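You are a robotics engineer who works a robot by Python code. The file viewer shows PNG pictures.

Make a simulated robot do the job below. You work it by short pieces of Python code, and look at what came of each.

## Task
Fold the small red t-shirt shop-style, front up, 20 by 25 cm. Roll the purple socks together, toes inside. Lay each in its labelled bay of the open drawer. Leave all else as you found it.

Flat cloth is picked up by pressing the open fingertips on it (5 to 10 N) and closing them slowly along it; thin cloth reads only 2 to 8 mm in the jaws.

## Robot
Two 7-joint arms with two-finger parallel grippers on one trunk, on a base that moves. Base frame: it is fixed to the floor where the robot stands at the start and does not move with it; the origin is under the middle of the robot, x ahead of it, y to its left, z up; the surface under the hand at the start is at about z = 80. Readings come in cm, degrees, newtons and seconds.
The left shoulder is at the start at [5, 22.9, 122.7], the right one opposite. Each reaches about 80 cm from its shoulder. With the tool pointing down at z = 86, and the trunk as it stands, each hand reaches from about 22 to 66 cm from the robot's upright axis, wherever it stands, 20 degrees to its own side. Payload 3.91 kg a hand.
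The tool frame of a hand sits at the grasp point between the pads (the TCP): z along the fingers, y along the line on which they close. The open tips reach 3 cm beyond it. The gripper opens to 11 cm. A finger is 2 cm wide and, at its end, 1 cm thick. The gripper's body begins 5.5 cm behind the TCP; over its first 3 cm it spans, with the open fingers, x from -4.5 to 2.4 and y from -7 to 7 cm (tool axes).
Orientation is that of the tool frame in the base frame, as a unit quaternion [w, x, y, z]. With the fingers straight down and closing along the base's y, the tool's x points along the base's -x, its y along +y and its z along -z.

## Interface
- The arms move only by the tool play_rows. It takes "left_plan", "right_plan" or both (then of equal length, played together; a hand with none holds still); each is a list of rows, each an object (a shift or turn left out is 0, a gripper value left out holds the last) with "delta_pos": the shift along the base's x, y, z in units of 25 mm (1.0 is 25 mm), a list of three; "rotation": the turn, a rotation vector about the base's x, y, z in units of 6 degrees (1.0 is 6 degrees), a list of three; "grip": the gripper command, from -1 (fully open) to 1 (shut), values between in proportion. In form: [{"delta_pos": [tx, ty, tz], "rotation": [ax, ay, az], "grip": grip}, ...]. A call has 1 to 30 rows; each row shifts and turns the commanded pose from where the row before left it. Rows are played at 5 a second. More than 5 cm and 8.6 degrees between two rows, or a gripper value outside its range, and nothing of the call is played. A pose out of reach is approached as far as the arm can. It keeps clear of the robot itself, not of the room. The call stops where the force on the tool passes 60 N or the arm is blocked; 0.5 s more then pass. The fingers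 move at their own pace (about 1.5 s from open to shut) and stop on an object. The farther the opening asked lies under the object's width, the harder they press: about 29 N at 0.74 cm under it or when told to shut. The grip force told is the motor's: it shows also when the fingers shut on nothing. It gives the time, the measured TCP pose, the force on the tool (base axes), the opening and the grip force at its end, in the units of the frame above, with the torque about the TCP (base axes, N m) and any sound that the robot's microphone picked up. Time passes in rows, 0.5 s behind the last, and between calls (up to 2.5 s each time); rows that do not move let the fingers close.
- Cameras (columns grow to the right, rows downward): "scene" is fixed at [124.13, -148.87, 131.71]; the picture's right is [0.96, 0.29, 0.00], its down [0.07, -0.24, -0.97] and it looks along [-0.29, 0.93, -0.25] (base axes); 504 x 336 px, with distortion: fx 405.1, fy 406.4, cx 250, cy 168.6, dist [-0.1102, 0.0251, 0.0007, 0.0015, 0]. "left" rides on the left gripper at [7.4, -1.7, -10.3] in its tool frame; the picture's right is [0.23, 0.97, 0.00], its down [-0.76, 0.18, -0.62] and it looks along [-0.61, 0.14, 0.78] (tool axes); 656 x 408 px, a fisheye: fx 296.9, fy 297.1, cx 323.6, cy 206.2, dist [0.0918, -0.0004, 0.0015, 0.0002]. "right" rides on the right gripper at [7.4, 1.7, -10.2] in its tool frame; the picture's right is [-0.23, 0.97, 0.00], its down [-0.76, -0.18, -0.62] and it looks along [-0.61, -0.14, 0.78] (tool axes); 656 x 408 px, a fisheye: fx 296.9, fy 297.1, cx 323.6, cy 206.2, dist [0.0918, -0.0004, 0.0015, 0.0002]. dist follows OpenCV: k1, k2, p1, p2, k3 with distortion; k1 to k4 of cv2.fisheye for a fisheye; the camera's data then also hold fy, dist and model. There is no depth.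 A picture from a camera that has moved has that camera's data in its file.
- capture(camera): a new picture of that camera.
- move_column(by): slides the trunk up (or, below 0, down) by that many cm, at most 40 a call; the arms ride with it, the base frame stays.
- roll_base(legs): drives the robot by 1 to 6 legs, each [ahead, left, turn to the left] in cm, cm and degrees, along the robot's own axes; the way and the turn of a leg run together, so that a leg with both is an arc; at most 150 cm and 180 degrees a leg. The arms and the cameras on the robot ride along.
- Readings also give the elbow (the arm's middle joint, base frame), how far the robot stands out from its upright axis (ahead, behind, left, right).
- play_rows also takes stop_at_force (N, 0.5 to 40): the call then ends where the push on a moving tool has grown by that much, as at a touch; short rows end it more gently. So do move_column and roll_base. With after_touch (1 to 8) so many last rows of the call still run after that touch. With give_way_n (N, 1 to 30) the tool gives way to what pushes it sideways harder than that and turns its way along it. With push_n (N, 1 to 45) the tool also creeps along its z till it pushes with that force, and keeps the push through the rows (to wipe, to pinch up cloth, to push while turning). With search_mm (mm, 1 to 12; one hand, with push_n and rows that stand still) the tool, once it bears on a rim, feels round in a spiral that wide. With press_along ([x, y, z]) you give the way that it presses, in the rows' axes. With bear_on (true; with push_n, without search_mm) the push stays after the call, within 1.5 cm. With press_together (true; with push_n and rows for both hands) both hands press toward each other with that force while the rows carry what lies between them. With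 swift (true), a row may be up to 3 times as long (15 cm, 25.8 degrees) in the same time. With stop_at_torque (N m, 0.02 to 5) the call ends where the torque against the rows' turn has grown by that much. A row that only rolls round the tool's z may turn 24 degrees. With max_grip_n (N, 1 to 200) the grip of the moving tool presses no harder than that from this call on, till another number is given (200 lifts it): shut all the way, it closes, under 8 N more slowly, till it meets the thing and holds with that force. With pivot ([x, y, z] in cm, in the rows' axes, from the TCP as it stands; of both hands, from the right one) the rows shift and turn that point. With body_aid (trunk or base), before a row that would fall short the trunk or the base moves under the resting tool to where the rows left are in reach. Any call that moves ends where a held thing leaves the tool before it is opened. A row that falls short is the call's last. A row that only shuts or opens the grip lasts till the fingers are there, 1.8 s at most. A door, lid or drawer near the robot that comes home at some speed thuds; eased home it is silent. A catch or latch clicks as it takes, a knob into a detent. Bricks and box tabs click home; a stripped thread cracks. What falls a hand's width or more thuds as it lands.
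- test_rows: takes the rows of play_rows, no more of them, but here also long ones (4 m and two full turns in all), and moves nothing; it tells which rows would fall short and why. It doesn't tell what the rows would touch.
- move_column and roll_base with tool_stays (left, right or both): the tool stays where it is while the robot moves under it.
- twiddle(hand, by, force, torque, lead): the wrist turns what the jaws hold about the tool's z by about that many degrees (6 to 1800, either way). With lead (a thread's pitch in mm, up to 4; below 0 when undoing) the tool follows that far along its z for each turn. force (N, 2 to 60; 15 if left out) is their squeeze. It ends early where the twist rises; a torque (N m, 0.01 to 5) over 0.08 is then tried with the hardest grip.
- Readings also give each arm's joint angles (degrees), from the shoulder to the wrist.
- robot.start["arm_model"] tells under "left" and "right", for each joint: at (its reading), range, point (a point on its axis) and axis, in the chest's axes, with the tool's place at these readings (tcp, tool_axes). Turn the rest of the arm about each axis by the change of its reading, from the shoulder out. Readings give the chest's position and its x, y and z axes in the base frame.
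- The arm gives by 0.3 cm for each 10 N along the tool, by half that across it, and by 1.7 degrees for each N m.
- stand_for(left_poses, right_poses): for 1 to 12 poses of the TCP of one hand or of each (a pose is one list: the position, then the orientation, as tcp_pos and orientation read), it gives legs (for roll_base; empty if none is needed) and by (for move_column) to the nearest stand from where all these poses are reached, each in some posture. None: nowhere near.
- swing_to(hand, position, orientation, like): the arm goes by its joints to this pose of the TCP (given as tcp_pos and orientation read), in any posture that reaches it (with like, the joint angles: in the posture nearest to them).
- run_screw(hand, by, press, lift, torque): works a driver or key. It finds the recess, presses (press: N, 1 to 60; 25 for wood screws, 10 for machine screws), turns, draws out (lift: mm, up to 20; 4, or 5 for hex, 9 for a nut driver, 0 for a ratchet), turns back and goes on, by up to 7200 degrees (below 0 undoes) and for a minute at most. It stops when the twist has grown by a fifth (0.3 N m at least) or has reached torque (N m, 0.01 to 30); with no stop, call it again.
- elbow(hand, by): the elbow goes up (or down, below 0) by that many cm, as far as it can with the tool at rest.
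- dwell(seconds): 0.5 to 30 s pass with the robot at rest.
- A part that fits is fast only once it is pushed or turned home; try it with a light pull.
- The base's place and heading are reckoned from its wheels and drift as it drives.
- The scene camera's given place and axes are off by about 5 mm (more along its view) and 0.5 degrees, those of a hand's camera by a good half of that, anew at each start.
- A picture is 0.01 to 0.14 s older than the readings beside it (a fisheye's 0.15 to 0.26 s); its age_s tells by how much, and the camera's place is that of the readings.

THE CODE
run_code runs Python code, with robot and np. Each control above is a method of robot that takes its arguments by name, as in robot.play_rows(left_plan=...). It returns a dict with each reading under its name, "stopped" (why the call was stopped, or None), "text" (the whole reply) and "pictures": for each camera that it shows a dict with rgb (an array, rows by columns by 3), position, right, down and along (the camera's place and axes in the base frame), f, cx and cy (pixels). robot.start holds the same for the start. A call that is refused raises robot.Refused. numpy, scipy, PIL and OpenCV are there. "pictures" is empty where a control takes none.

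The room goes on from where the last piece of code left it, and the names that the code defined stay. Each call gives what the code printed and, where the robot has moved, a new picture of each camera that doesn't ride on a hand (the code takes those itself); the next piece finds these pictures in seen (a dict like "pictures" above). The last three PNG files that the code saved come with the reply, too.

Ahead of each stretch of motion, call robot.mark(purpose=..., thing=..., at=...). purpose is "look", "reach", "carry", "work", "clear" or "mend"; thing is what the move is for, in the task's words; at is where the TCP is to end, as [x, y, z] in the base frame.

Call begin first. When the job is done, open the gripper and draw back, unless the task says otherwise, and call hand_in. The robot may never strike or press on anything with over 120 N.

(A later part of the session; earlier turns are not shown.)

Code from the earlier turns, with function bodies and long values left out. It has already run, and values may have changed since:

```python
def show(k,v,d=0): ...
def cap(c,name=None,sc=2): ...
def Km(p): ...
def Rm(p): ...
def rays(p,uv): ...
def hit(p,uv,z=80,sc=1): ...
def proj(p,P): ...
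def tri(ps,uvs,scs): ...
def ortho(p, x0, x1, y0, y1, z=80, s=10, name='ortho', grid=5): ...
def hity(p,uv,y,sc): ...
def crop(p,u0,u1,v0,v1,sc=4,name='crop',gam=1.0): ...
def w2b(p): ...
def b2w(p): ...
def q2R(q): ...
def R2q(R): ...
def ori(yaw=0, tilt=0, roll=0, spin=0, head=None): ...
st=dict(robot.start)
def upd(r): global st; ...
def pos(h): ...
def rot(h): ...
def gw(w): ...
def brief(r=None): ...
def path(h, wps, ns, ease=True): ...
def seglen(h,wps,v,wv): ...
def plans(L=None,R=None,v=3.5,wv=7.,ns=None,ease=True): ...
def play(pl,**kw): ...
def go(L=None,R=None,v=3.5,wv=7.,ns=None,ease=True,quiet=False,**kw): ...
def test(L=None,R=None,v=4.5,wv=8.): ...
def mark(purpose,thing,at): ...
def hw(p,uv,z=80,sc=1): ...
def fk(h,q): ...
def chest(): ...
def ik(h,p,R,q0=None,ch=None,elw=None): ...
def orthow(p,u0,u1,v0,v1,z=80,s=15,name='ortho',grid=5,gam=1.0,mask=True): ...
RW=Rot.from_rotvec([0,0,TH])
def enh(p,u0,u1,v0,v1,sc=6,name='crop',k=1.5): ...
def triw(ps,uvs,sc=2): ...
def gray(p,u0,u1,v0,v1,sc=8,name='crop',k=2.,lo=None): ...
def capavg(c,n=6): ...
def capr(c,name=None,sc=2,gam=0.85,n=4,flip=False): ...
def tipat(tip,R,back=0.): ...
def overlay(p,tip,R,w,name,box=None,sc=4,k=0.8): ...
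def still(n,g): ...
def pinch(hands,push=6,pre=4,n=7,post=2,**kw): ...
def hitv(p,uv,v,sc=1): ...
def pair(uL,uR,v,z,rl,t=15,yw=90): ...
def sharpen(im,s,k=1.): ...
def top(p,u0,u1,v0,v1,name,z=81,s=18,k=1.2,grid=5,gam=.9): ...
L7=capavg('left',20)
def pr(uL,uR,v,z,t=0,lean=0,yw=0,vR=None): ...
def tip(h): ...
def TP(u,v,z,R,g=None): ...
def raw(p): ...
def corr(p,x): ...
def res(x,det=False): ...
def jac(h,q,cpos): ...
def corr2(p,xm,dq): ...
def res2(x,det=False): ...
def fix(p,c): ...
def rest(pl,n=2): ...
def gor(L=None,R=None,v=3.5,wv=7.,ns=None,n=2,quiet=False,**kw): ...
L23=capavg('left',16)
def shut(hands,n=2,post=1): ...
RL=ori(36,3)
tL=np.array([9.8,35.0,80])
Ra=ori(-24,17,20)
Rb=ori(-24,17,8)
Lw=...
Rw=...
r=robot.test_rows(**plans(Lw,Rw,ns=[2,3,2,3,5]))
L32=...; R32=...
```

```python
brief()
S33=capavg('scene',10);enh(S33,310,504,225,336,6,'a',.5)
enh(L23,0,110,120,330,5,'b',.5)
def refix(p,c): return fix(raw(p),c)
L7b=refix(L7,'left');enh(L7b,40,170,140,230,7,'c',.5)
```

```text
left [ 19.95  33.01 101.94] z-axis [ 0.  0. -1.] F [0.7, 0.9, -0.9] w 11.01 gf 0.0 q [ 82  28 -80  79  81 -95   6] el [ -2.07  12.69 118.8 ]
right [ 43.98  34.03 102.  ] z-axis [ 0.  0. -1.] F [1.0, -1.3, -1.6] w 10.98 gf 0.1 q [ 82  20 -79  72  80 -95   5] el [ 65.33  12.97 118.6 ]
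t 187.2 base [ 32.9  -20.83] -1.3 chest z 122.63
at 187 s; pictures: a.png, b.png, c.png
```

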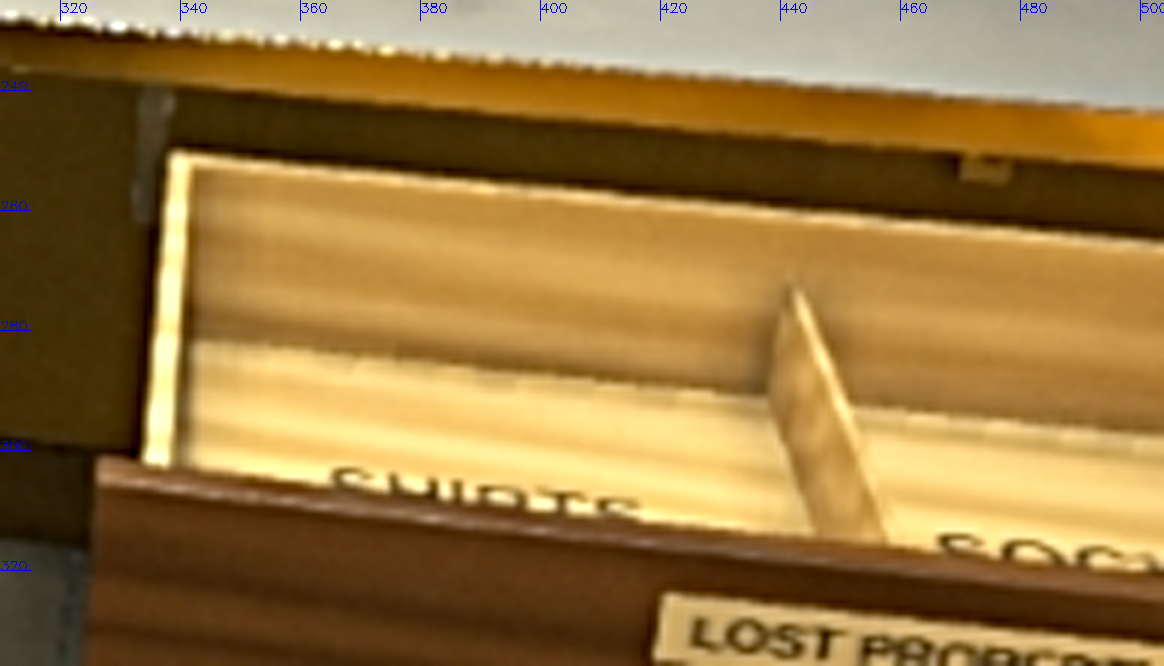

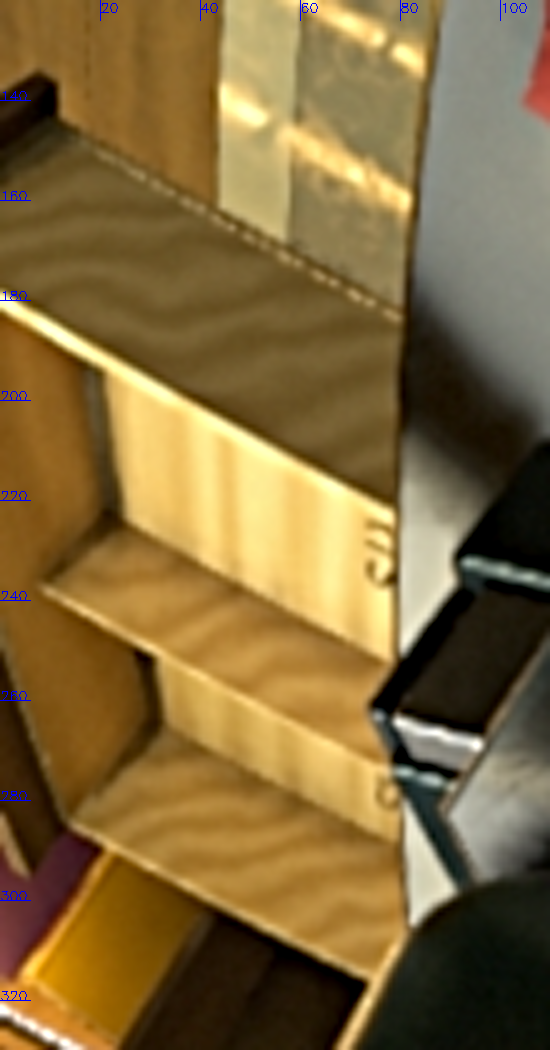

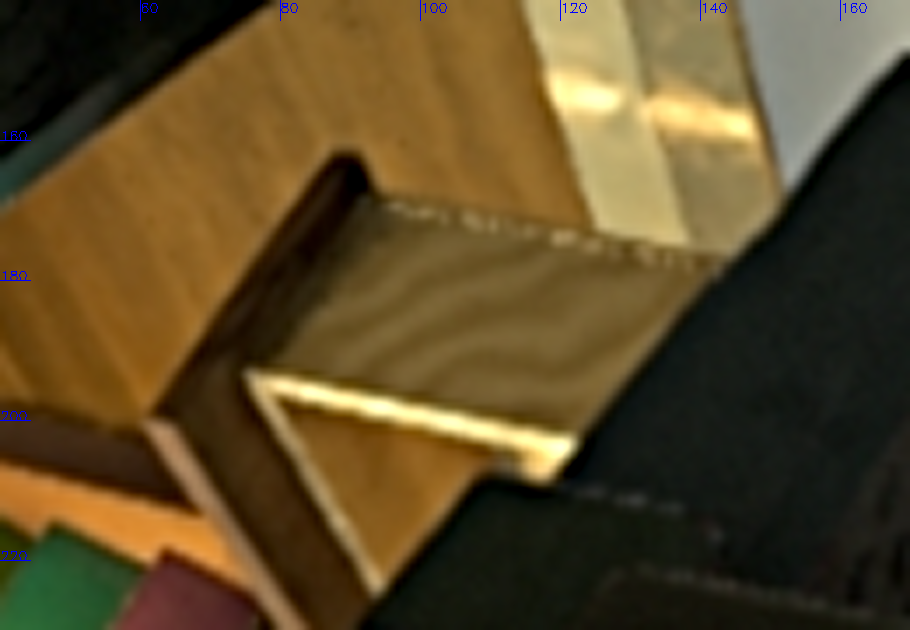

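```python
P,e=triw([S33,L7b],[(326.5,302),(61,200)],1);print('front panel top-left',P,e)
def hitp(p,uv,ax,val):
    r=RW.inv().apply(rays(p,np.array(uv,float).reshape(-1,2)));o=b2w(p['position'])
    return o+r*((val-o[ax])/r[:,ax])[:,None]
us=P[0]+2.2
print('side top/bottom L7',hitp(L7b,[(75,193),(122,203),(93,168),(144,178)],0,us))
print('side L23',hitp(L23,[(0,179),(79,222),(11,143),(80,184)],0,us))
for z in (64,66,68,70): print(z,hitp(S33,[(338.5,251),(334,302),(504,266)],2,z).tolist())
for z in (52,54,56,58): print(z,np.round(hitp(S33,[(341,282),(438,291)],2,z),1).tolist(),np.round(hitp(L23,[(24,224),(78,252),(32,266),(80,288)],2,z),1).tolist())
print('label',triw([S33,L23],[(415,310),(76,236)],1))
```

```text
front panel top-left [ 77.38 -36.54  76.81] [array([-1.,  1.]), array([0., 1.])]
side top/bottom L7 [[ 79.58 -35.66  71.59]
 [ 79.58 -18.51  71.64]
 [ 79.58 -35.34  60.52]
 [ 79.58 -16.02  60.7 ]]
side L23 [[ 79.58 -28.44  70.5 ]
 [ 79.58  -4.25  70.61]
 [ 79.58 -35.71  58.64]
 [ 79.58 -10.98  59.86]]
64 [[78.93914029497178, 19.406897913147958, 64.0], [79.07034640270743, -15.476200887450744, 64.0], [137.46201312284347, 19.53734817740869, 64.0]]
66 [[78.98449060842341, 15.207598506619604, 66.0], [79.1118211849898, -18.645132584612725, 66.0], [135.77873035911682, 15.334195565614948, 66.0]]
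68 [[79.02984092187506, 11.00829910009125, 68.0], [79.15329596727217, -21.814064281774705, 68.0], [134.09544759539014, 11.13104295382118, 68.0]]
70 [[79.0751912353267, 6.808999693562896, 70.0], [79.19477074955454, -24.98299597893667, 70.0], [132.41216483166346, 6.9278903420274105, 70.0]]
52 [[80.7, 17.9, 52.0], [116.1, 18.8, 52.0]] [[125.9, -41.1, 52.0], [125.9, -16.0, 52.0], [157.0, -41.4, 52.0], [155.1, -15.8, 52.0]]
54 [[80.7, 14.3, 54.0], [115.2, 15.2, 54.0]] [[122.3, -39.0, 54.0], [122.3, -14.8, 54.0], [152.4, -39.4, 54.0], [150.6, -14.5, 54.0]]
56 [[80.7, 10.8, 56.0], [114.3, 11.7, 56.0]] [[118.8, -37.0, 56.0], [118.7, -13.6, 56.0], [147.9, -37.3, 56.0], [146.1, -13.3, 56.0]]
58 [[80.7, 7.3, 58.0], [113.4, 8.1, 58.0]] [[115.2, -35.0, 58.0], [115.2, -12.3, 58.0], [143.3, -35.3, 58.0], [141.6, -12.1, 58.0]]
label (array([102.58, -11.17,  61.08]), [array([-2.,  2.]), array([-0.,  2.])])
at 187 s; pictures: none, as the robot has not moved
```

```python
RR=ori(15,0);tR=np.array([41.5,18.5,82.2])
mark('reach','red t-shirt right side',tipat(tR,RR))
gor(R=[(tipat(tR,RR,8),RR,gw(5))],v=3.2,n=1)
R34=capr('right',n=6);L34=capavg('left',6);top(R34,28,52,6,32,'a',z=82,s=34,grid=1);enh(L34,30,170,0,150,6,'b',1.2)
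```

```text
left [ 19.96  33.01 101.94] z-axis [ 0.  0. -1.] F [0.5, 0.8, -0.3] w 11.01 gf 0.0 q [ 82  28 -81  79  82 -94   7] el [ -2.17  12.82 119.1 ]
right [41.49 18.41 93.15] z-axis [ 0. -0. -1.] F [0.7, -0.7, -1.4] w 4.95 gf 0.1 q [ 68  30 -84 108  70 -91  61] el [ 70.04   9.32 112.29]
t 189.1 base [ 32.9  -20.82] -1.3 chest z 122.68
  > right joints allow a turn about the tool's z of: [120.0, -230.0]
at 189 s; pictures: scene, right.png, a.png, b.png
```

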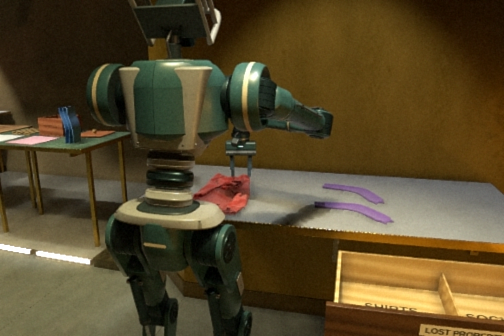

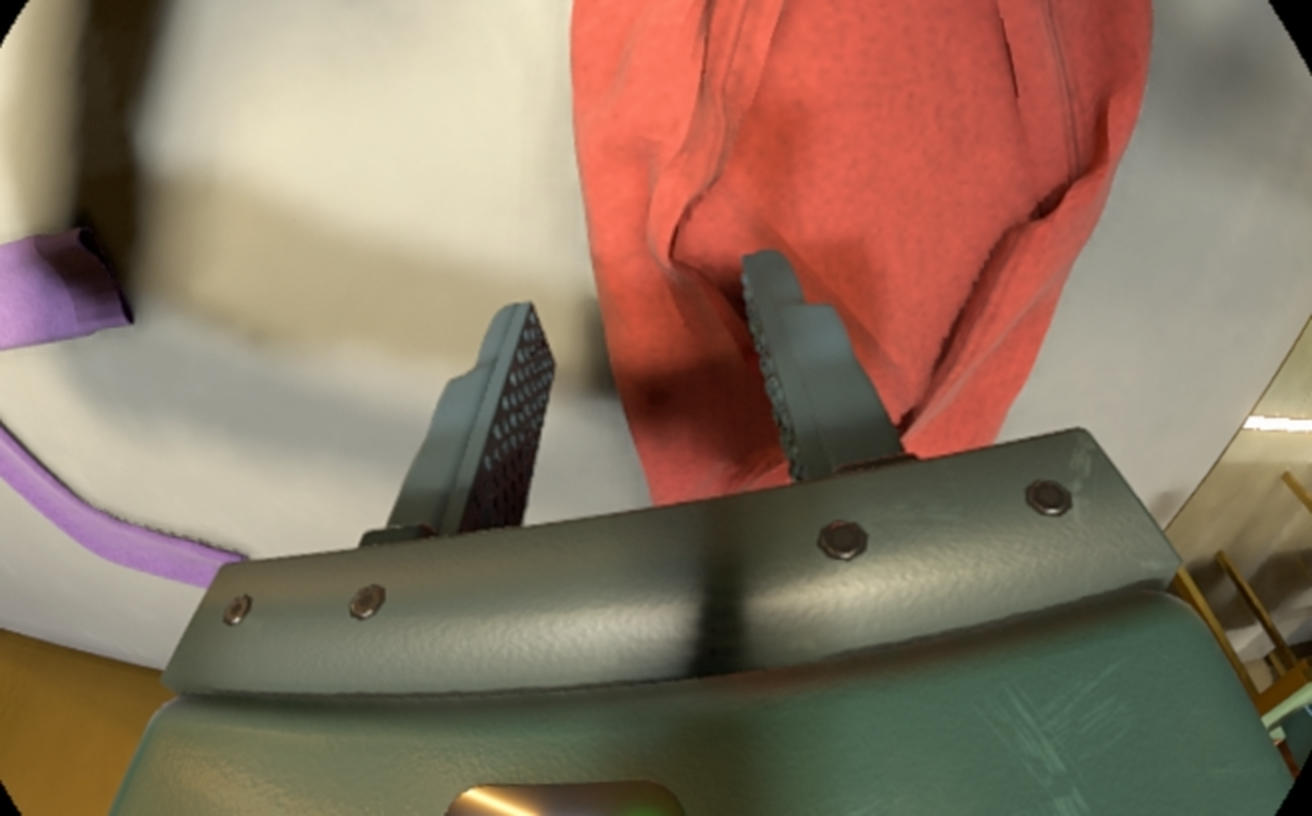

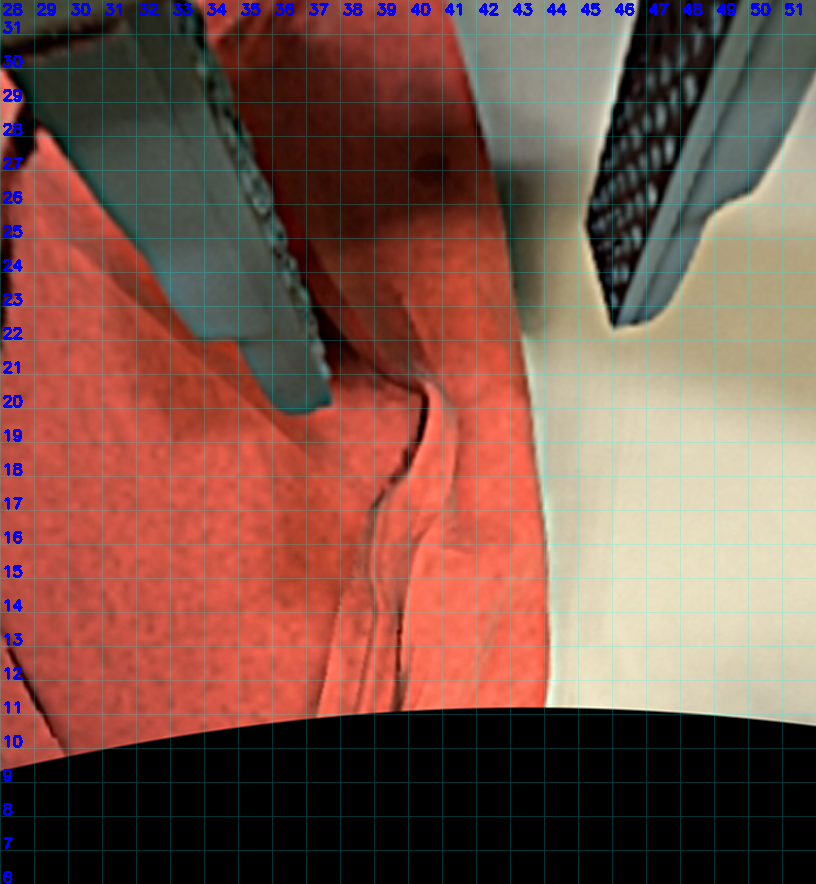

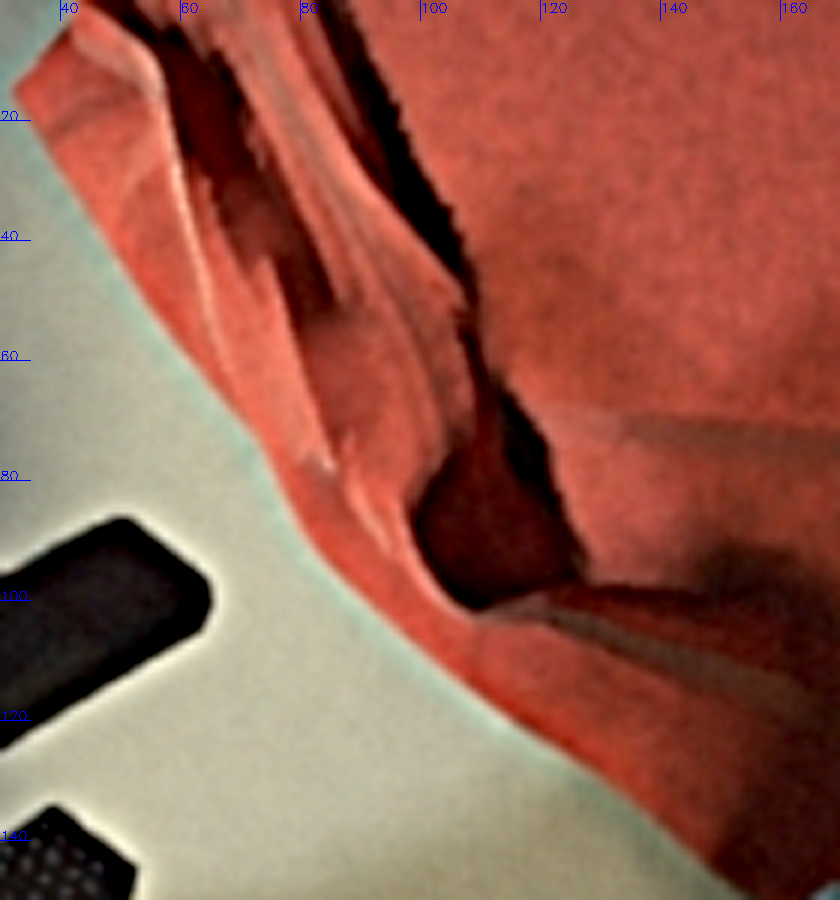

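```python
tR=np.array([40.0,18.6,82.2]);RR=ori(5,0)
go(R=[(tipat(tR,RR,3),RR),(tipat(tR,RR,0),RR)],ns=[2,3],quiet=True)
shut(['right'])
Ra=ori(5,0,-15)
mark('work','red t-shirt right side',[36.5,18.5,84.5])
gor(R=[TP(38.3,18.6,82.8,ori(5,0,-7)),TP(36.6,18.5,81.4,Ra)],ns=[2,3],n=1)
R35=capr('right',n=3);L35=capavg('left',4);top(L35,16,50,4,36,'a',z=81.3,s=24,grid=1)
```

```text
left [ 19.97  33.01 101.95] z-axis [ 0.  0. -1.] F [0.7, 0.8, -1.0] w 11.01 gf 0.1 q [ 82  28 -81  79  82 -94   7] el [ -2.17  12.82 119.1 ]
right [40.   18.65 85.22] z-axis [-0. -0. -1.] F [0.9, -0.8, -1.2] w 0.24 gf 28.7 q [ 61  26 -88  99  62 -83  68] el [ 68.     8.5  108.59]
t 192.0 base [ 32.9  -20.83] -1.3 chest z 122.64
  > right joints allow a turn about the tool's z of: [150.0, -250.0]
left [ 19.98  33.01 101.96] z-axis [ 0.  0. -1.] F [0.7, 0.2, -0.8] w 11.01 gf 0.0 q [ 82  28 -81  79  82 -94   7] el [ -2.17  12.82 119.1 ]
right [35.83 18.44 84.38] z-axis [ 0.26  0.03 -0.97] F [0.5, -1.1, -1.5] w 0.24 gf 29.7 q [ 63  10 -94  88  59 -96  75] el [ 59.62  10.97 108.3 ]
t 193.5 base [ 32.9  -20.83] -1.3 chest z 122.64
  > right joints allow a turn about the tool's z of: [120.0, -250.0]
at 194 s; pictures: scene, right.png, a.png
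```

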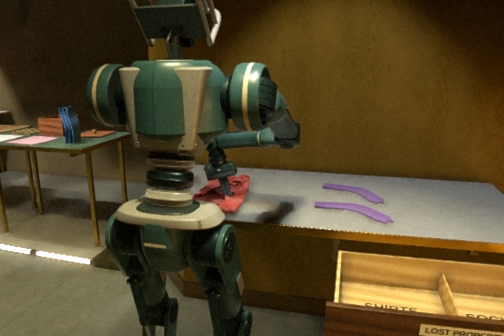

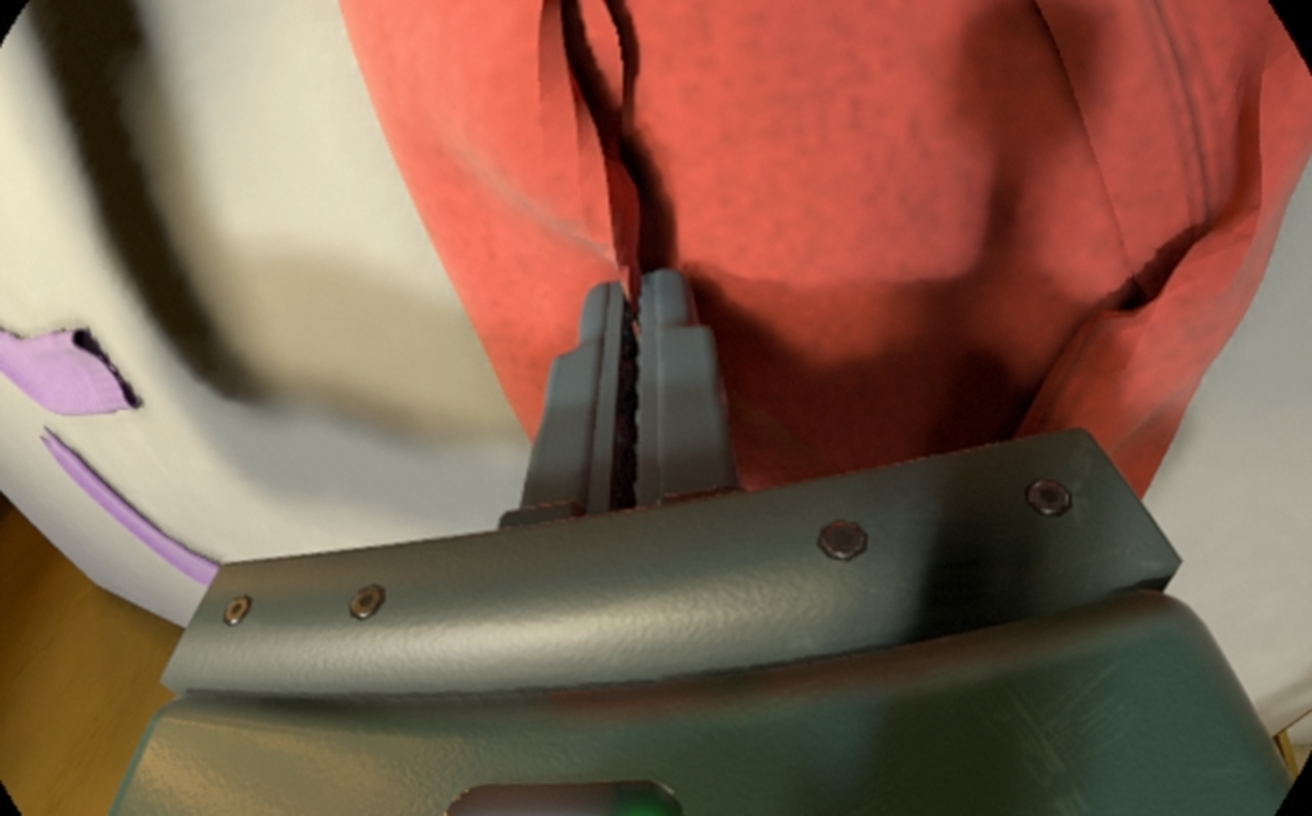

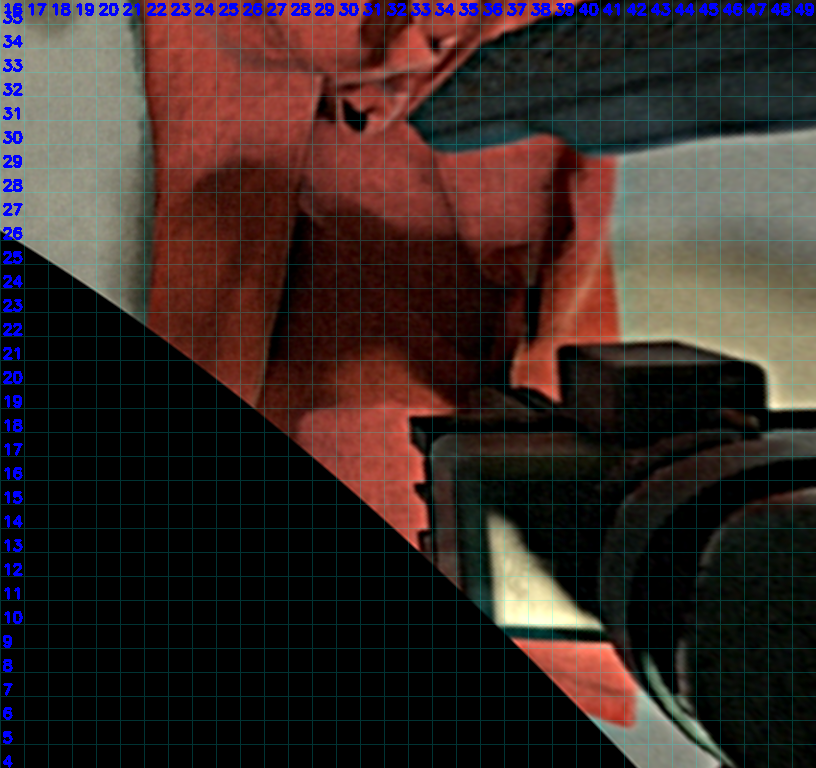

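```python
go(R=[TP(36.0,18.5,81.6,Ra,gw(2.0))],ns=[2],quiet=True)
RR=ori(90,0);tR=np.array([33.0,5.8,80])
mark('reach','red t-shirt hem',tipat(tR,RR))
Rw=[TP(33.6,18.5,81.9,Ra,gw(2.0)),TP(33.4,18,86.5,ori(12,0,-10),gw(2.5)),(tipat(tR,RR,7),RR,gw(3.8))]
test(None,Rw+[(tipat(tR,RR,0),RR),TP(33,-2.2,80.8,ori(90,0,20))])
gor(R=Rw,ns=[3,2,11],n=1)
R36=capr('right',n=6);L36=capavg('left',4);top(R36,16,50,-2,26,'a',z=80.8,s=28,grid=1);top(L36,12,52,4,56,'b',z=81.3,s=18)
```

```text
every row is in reach
left [ 19.98  33.01 101.95] z-axis [ 0.  0. -1.] F [0.7, 0.7, -0.6] w 11.01 gf 0.0 q [ 82  28 -81  79  82 -94   7] el [ -2.17  12.82 119.1 ]
right [32.98  5.76 89.98] z-axis [ 0.01  0.   -1.  ] F [0.9, -2.2, -1.6] w 3.63 gf 0.1 q [  69   14 -100  118   65  -87   16] el [ 62.17  12.03 111.6 ]
t 197.8 base [ 32.9  -20.83] -1.3 chest z 122.63
  > right joints allow a turn about the tool's z of: [170.0, -190.0]
at 198 s; pictures: scene, right.png, a.png, b.png
```

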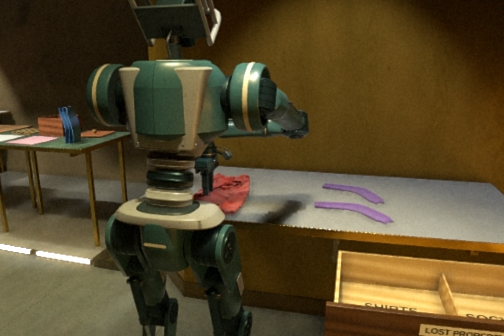

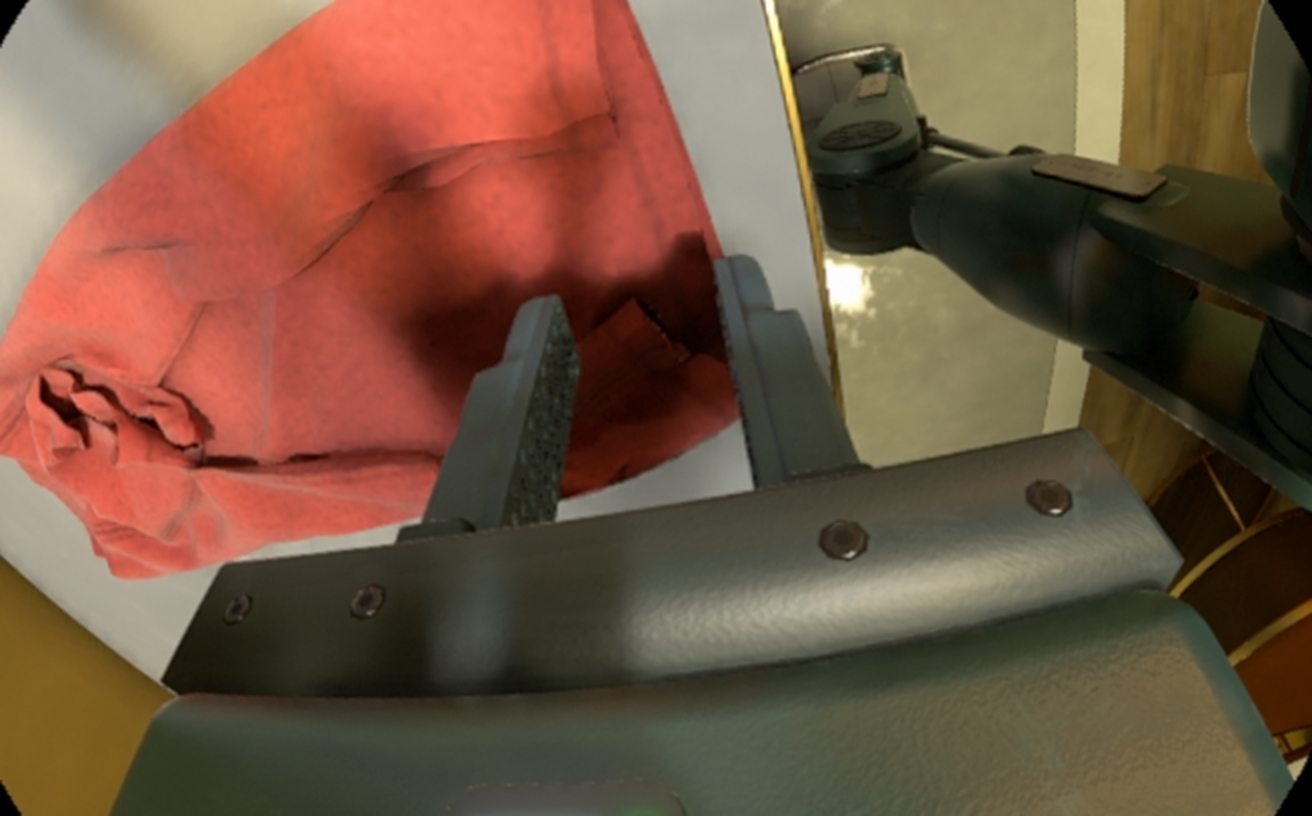

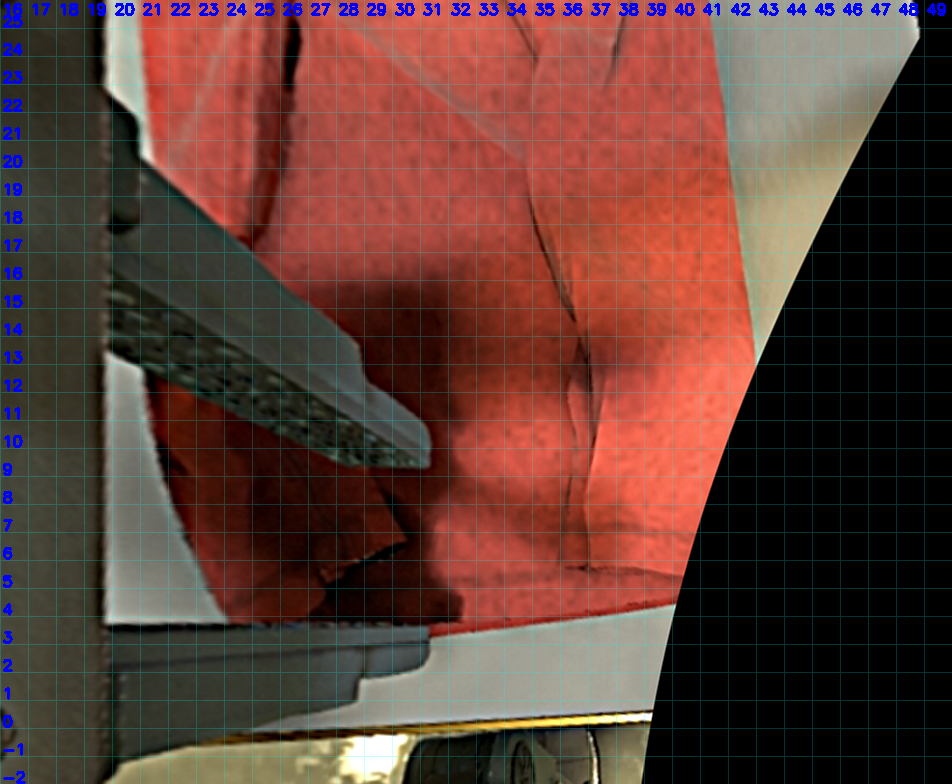

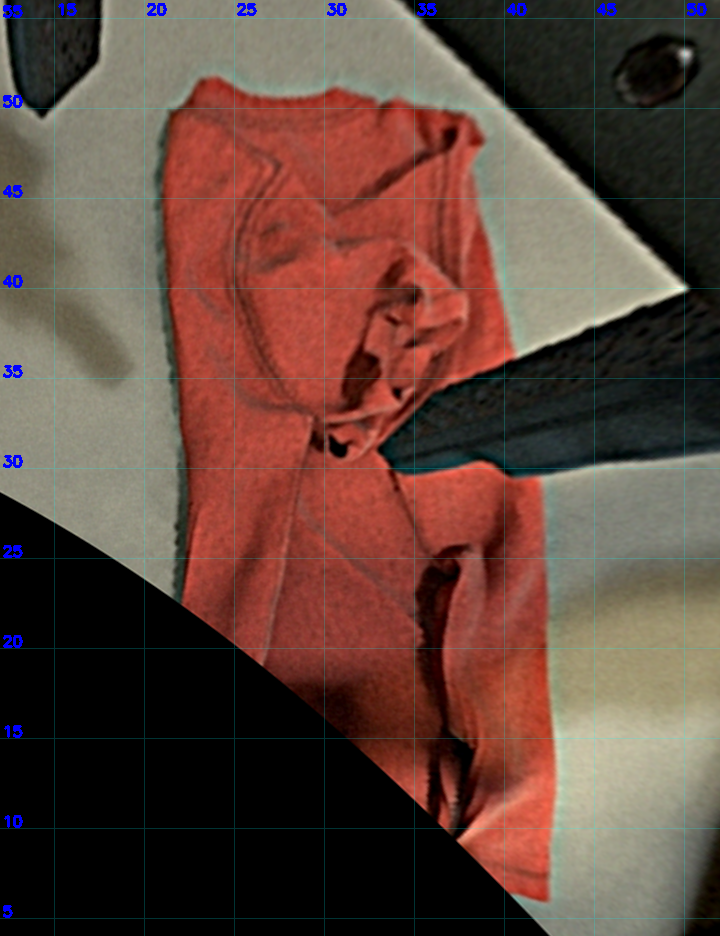

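```python
tR=np.array([33.2,4.9,80])
for rl in (0,10):
    test(None,[(tipat(tR,RR,0),RR),TP(33.0,-0.9,80.7,ori(90,0,rl)),TP(33,-4,80.5,ori(90,0,rl+5))])
c,Rc=chest()
for dv,du,dz in ((0,0,0),(0,0,-12),(3,-2,0),(3,-2,-10),(5,-3,0)):
    ch=(c+RW.apply([du,dv,dz]),Rc)
    print(dv,du,dz,ik('left',tipat([24,41,80],ori(-90,10)),ori(-90,10),ch=ch),ik('right',tipat([36,41,80],ori(90,10)),ori(90,10),ch=ch))
```

```text
every row is in reach
every row is in reach
0 0 0 (array([ 69.,  -4., -79.,  10.,  84., -69., -78.]), 0.07, array([ 14.64,  13.16, 111.85])) (array([ 69., -12., -81.,   8.,  84., -65., -74.]), 1.53, array([ 47.99,  11.78, 112.14]))
0 0 -12 (array([ 77.,  12., -79.,  43.,  84., -81., -59.]), 0.0, array([  6.16,  14.51, 104.14])) (array([ 79.,  -3., -80.,  27.,  84., -80., -62.]), 0.01, array([ 52.64,  13.98, 104.91]))
3 -2 0 (array([ 66.,   8., -83.,  39.,  81., -69., -60.]), 0.0, array([  6.15,  15.89, 110.42])) (array([ 67.,   0., -83.,  30.,  82., -69., -63.]), 0.01, array([ 52.52,  15.3 , 110.76]))
3 -2 -10 (array([ 74.,  15., -81.,  55.,  83., -79., -51.]), 0.0, array([  2.46,  16.9 , 104.72])) (array([ 75.,   9., -82.,  49.,  83., -78., -52.]), 0.0, array([ 57.02,  16.55, 104.96]))
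5 -3 0 (array([ 66.,  11., -84.,  49.,  80., -69., -53.]), 0.0, array([  3.33,  17.58, 110.13])) (array([ 66.,   8., -85.,  45.,  81., -69., -55.]), 0.0, array([ 55.73,  16.99, 110.31]))
at 198 s; pictures: scene
```

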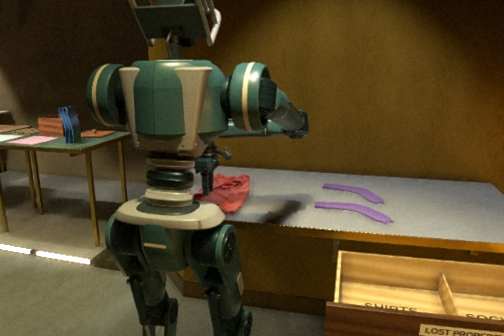

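```python
go(R=[(tipat(tR,RR,3),RR),(tipat(tR,RR,0.8),RR)],ns=[2,2],quiet=True)
pinch(['right'],push=6,pre=2,n=3,post=2)
mark('work','red t-shirt',[32.5,-1,83.8])
gor(R=[TP(33.2,4.6,80.7,RR),TP(32.6,-0.9,80.7,RR)],ns=[2,6],n=1)
R37=capr('right',n=4);L37=capavg('left',4);top(R37,16,50,-8,22,'a',z=80.8,s=26,grid=1);top(L37,12,52,0,52,'b',z=81.3,s=18)
```

```text
left [ 19.97  32.99 101.94] z-axis [ 0.  0. -1.] F [0.5, 0.6, -1.1] w 11.01 gf 0.1 q [ 82  28 -81  79  82 -94   7] el [ -2.15  12.81 119.01]
right [33.13  5.06 83.01] z-axis [-0.  0. -1.] F [1.3, 0.2, 6.1] w 0.18 gf 29.1 q [  63   14 -106  112   56  -80   13] el [ 62.19  10.3  108.11]
t 201.3 base [ 32.9  -20.82] -1.3 chest z 122.63
  > right joints allow a turn about the tool's z of: [200.0, -210.0]
left [ 19.97  33.01 101.95] z-axis [ 0.  0. -1.] F [0.7, 0.2, -0.9] w 11.01 gf 0.1 q [ 82  28 -81  79  82 -94   7] el [ -2.18  12.81 119.11]
right [32.69 -0.99 83.44] z-axis [-0.   -0.01 -1.  ] F [0.8, -1.8, -1.7] w 0.18 gf 29.0 q [  59   12 -109  119   52  -85   24] el [ 60.64   9.5  106.2 ]
t 203.4 base [ 32.9  -20.82] -1.3 chest z 122.63
  > right joints allow a turn about the tool's z of: [60.0, -230.0]
at 204 s; pictures: scene, right.png, a.png, b.png
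```

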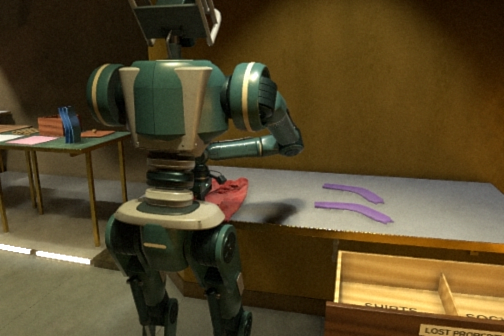

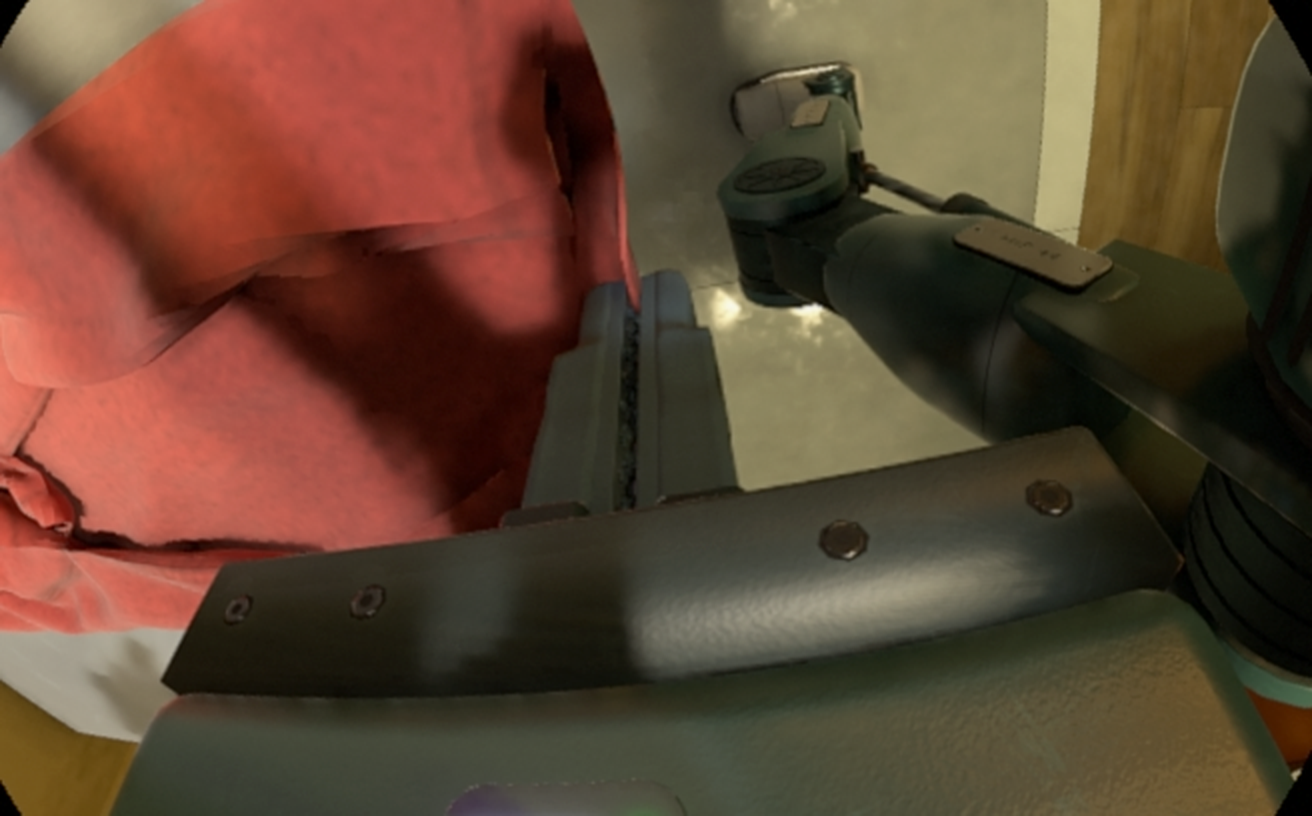

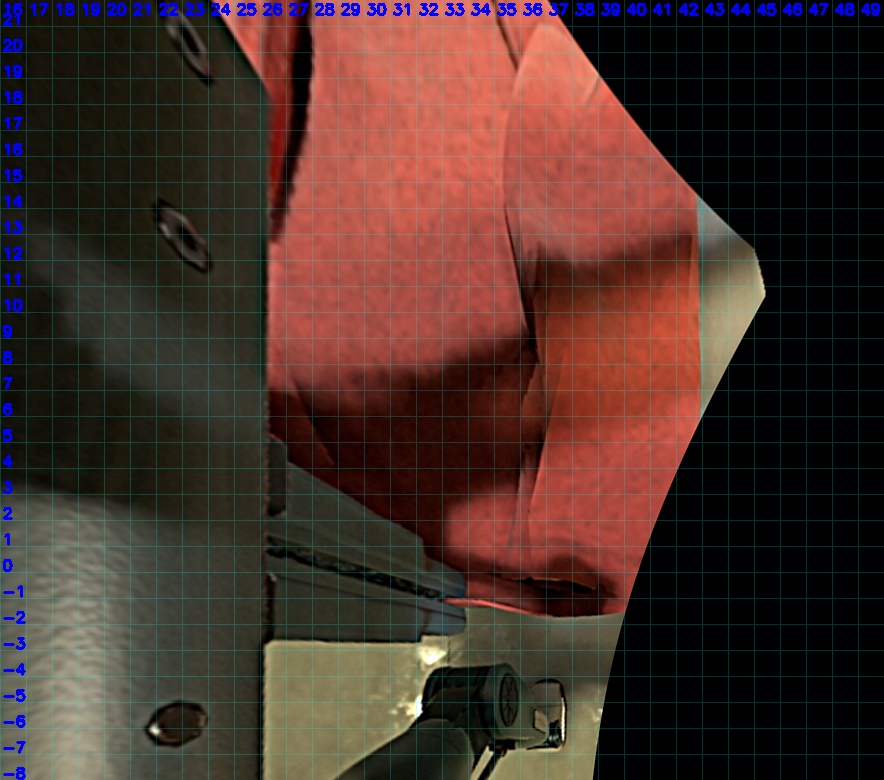

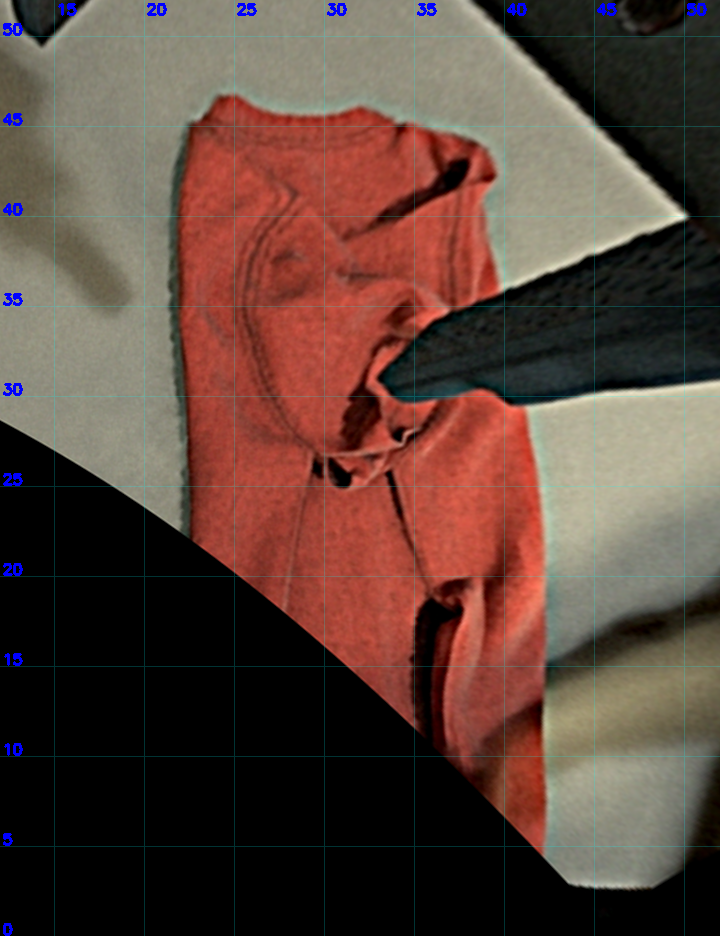

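```python
Ra=ori(90,0,8)
go(R=[TP(32.4,-3.4,80.5,Ra)],ns=[3],quiet=True)
go(R=[TP(32.4,-3.4,80.9,Ra,gw(2.5))],ns=[3],quiet=True)
RL=ori(-95,10);RR=ori(85,10)
tL=np.array([24.5,40.5,80]);tR=np.array([37,40,80])
mark('reach','red t-shirt shoulders',tipat(tR,RR))
gor(R=[TP(32.6,-3.2,86,Ra,gw(3)),TP(40,15,97,ori(88,8),gw(6)),TP(41,33,93,RR,gw(6))],L=[([20,33,102],ori(-45,0),-1),([20,33,99],ori(-70,5),gw(8)),TP(21,33.5,93,RL,gw(6))],n=0,quiet=True)
r=upd(robot.roll_base(legs=[[5,2.2,0]]));brief(r)
L38=capr('left',n=5);R38=capavg('right',5);top(L38,16,46,22,50,'a',z=81.5,s=30,grid=1);top(R38,16,46,22,50,'b',z=81.5,s=30,grid=1)
```

```text
left [18.31 38.53 95.92] z-axis [ 0.17 -0.02 -0.98] F [0.9, 2.5, -1.6] w 6.15 gf 0.1 q [ 74  30 -80  76  84 -83 -49] el [ -5.27  16.67 115.6 ]
right [39.4  37.97 95.93] z-axis [-0.17  0.01 -0.99] F [0.5, -1.9, -1.5] w 5.97 gf 0.0 q [ 76  23 -83  75  83 -80 -36] el [ 64.43  17.02 116.01]
t 210.7 base [ 30.16 -16.16] -0.9 chest z 122.73
at 211 s; pictures: scene, left.png, a.png, b.png
```

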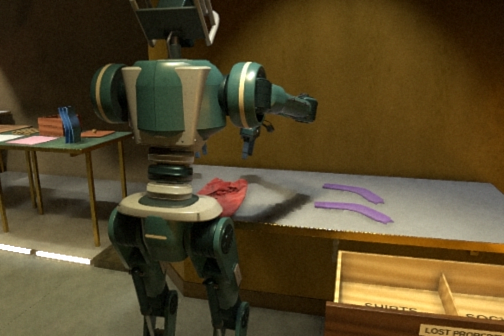

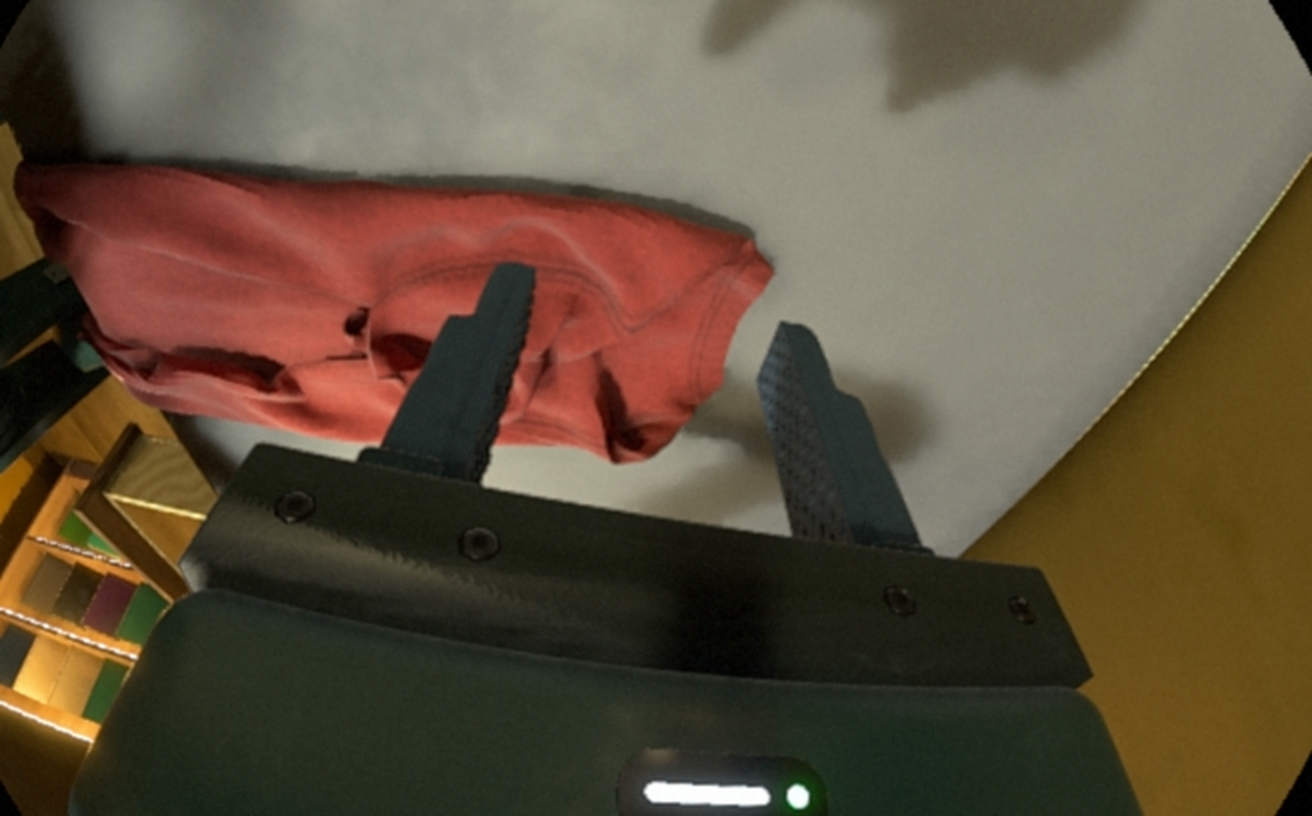

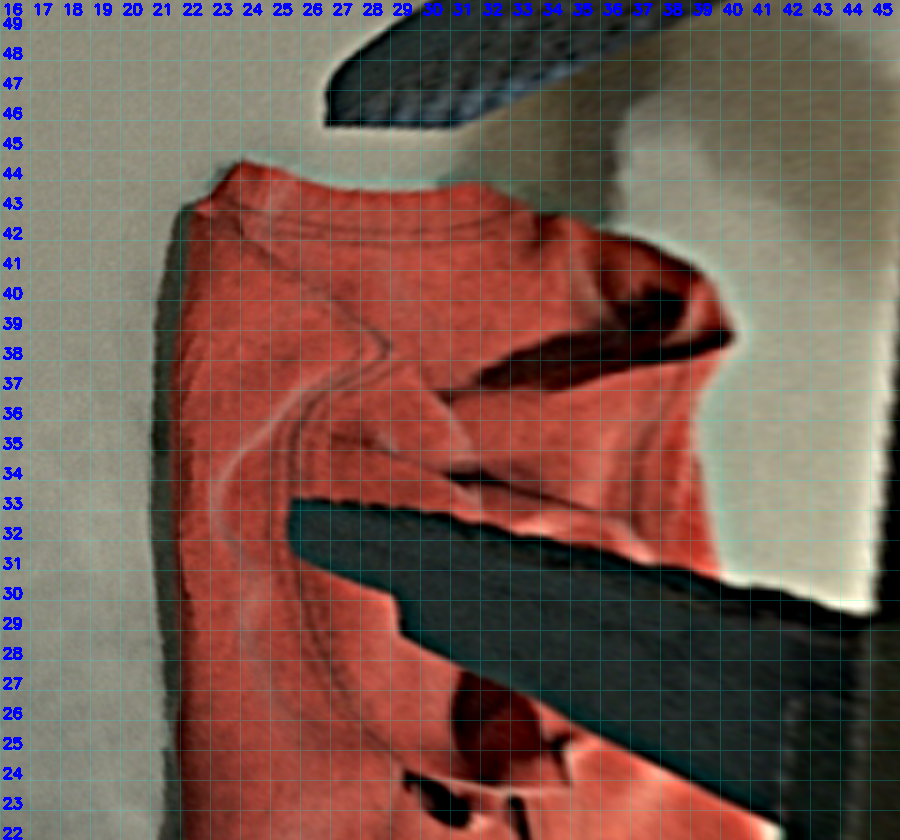

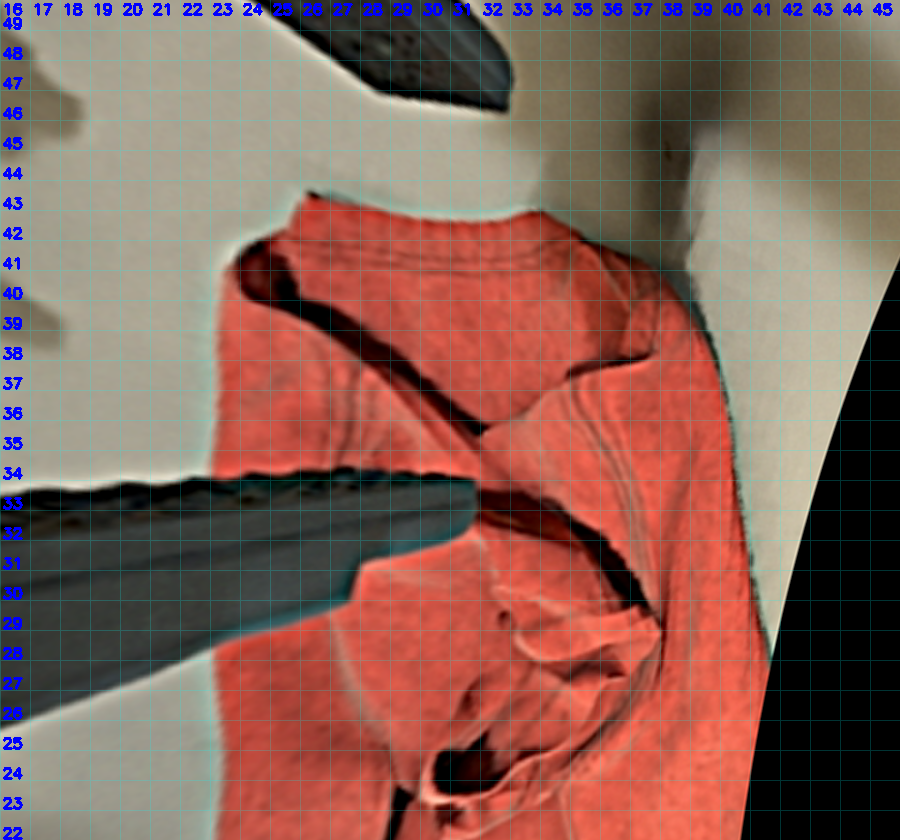

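```python
def tri_o(pa,za,A,pb,B,zb=None):
    # points read off two top views (made at height za) -> 3D point
    ua=proj(pa,w2b([A[0],A[1],za]))[0];ub=proj(pb,w2b([B[0],B[1],zb or za]))[0]
    return triw([pa,pb],[ua,ub],1)
for n,(A,B) in dict(lsh=((28.8,38.5),(27.7,38.3)),collarL=((23.8,44.6),(26,43.6)),collarR=((31.8,43.9),(33.8,43)),rsh=((40.1,38.7),(34.7,37.4)),cornerL=((22,43),(23.5,41.3)),V=((30.4,36.6),(31.6,35.6))).items(): print(n,tri_o(L38,81.5,A,R38,B))
```

```text
lsh (array([28.25, 38.34, 82.13]), [array([-1., -0.]), array([-1.,  0.])])
collarL (array([24.58, 44.56, 80.12]), [array([-4., -2.]), array([-3.,  2.])])
collarR (array([32.95, 43.85, 80.19]), [array([-3., -1.]), array([-4.,  2.])])
rsh (array([36.27, 37.84, 84.31]), [array([-6., -1.]), array([-9.,  3.])])
cornerL (array([22.37, 42.37, 80.62]), [array([-8., -3.]), array([-6.,  3.])])
V (array([31.08, 36.09, 80.74]), [array([-4., -1.]), array([-5.,  1.])])
at 211 s; pictures: none, as the robot has not moved
```

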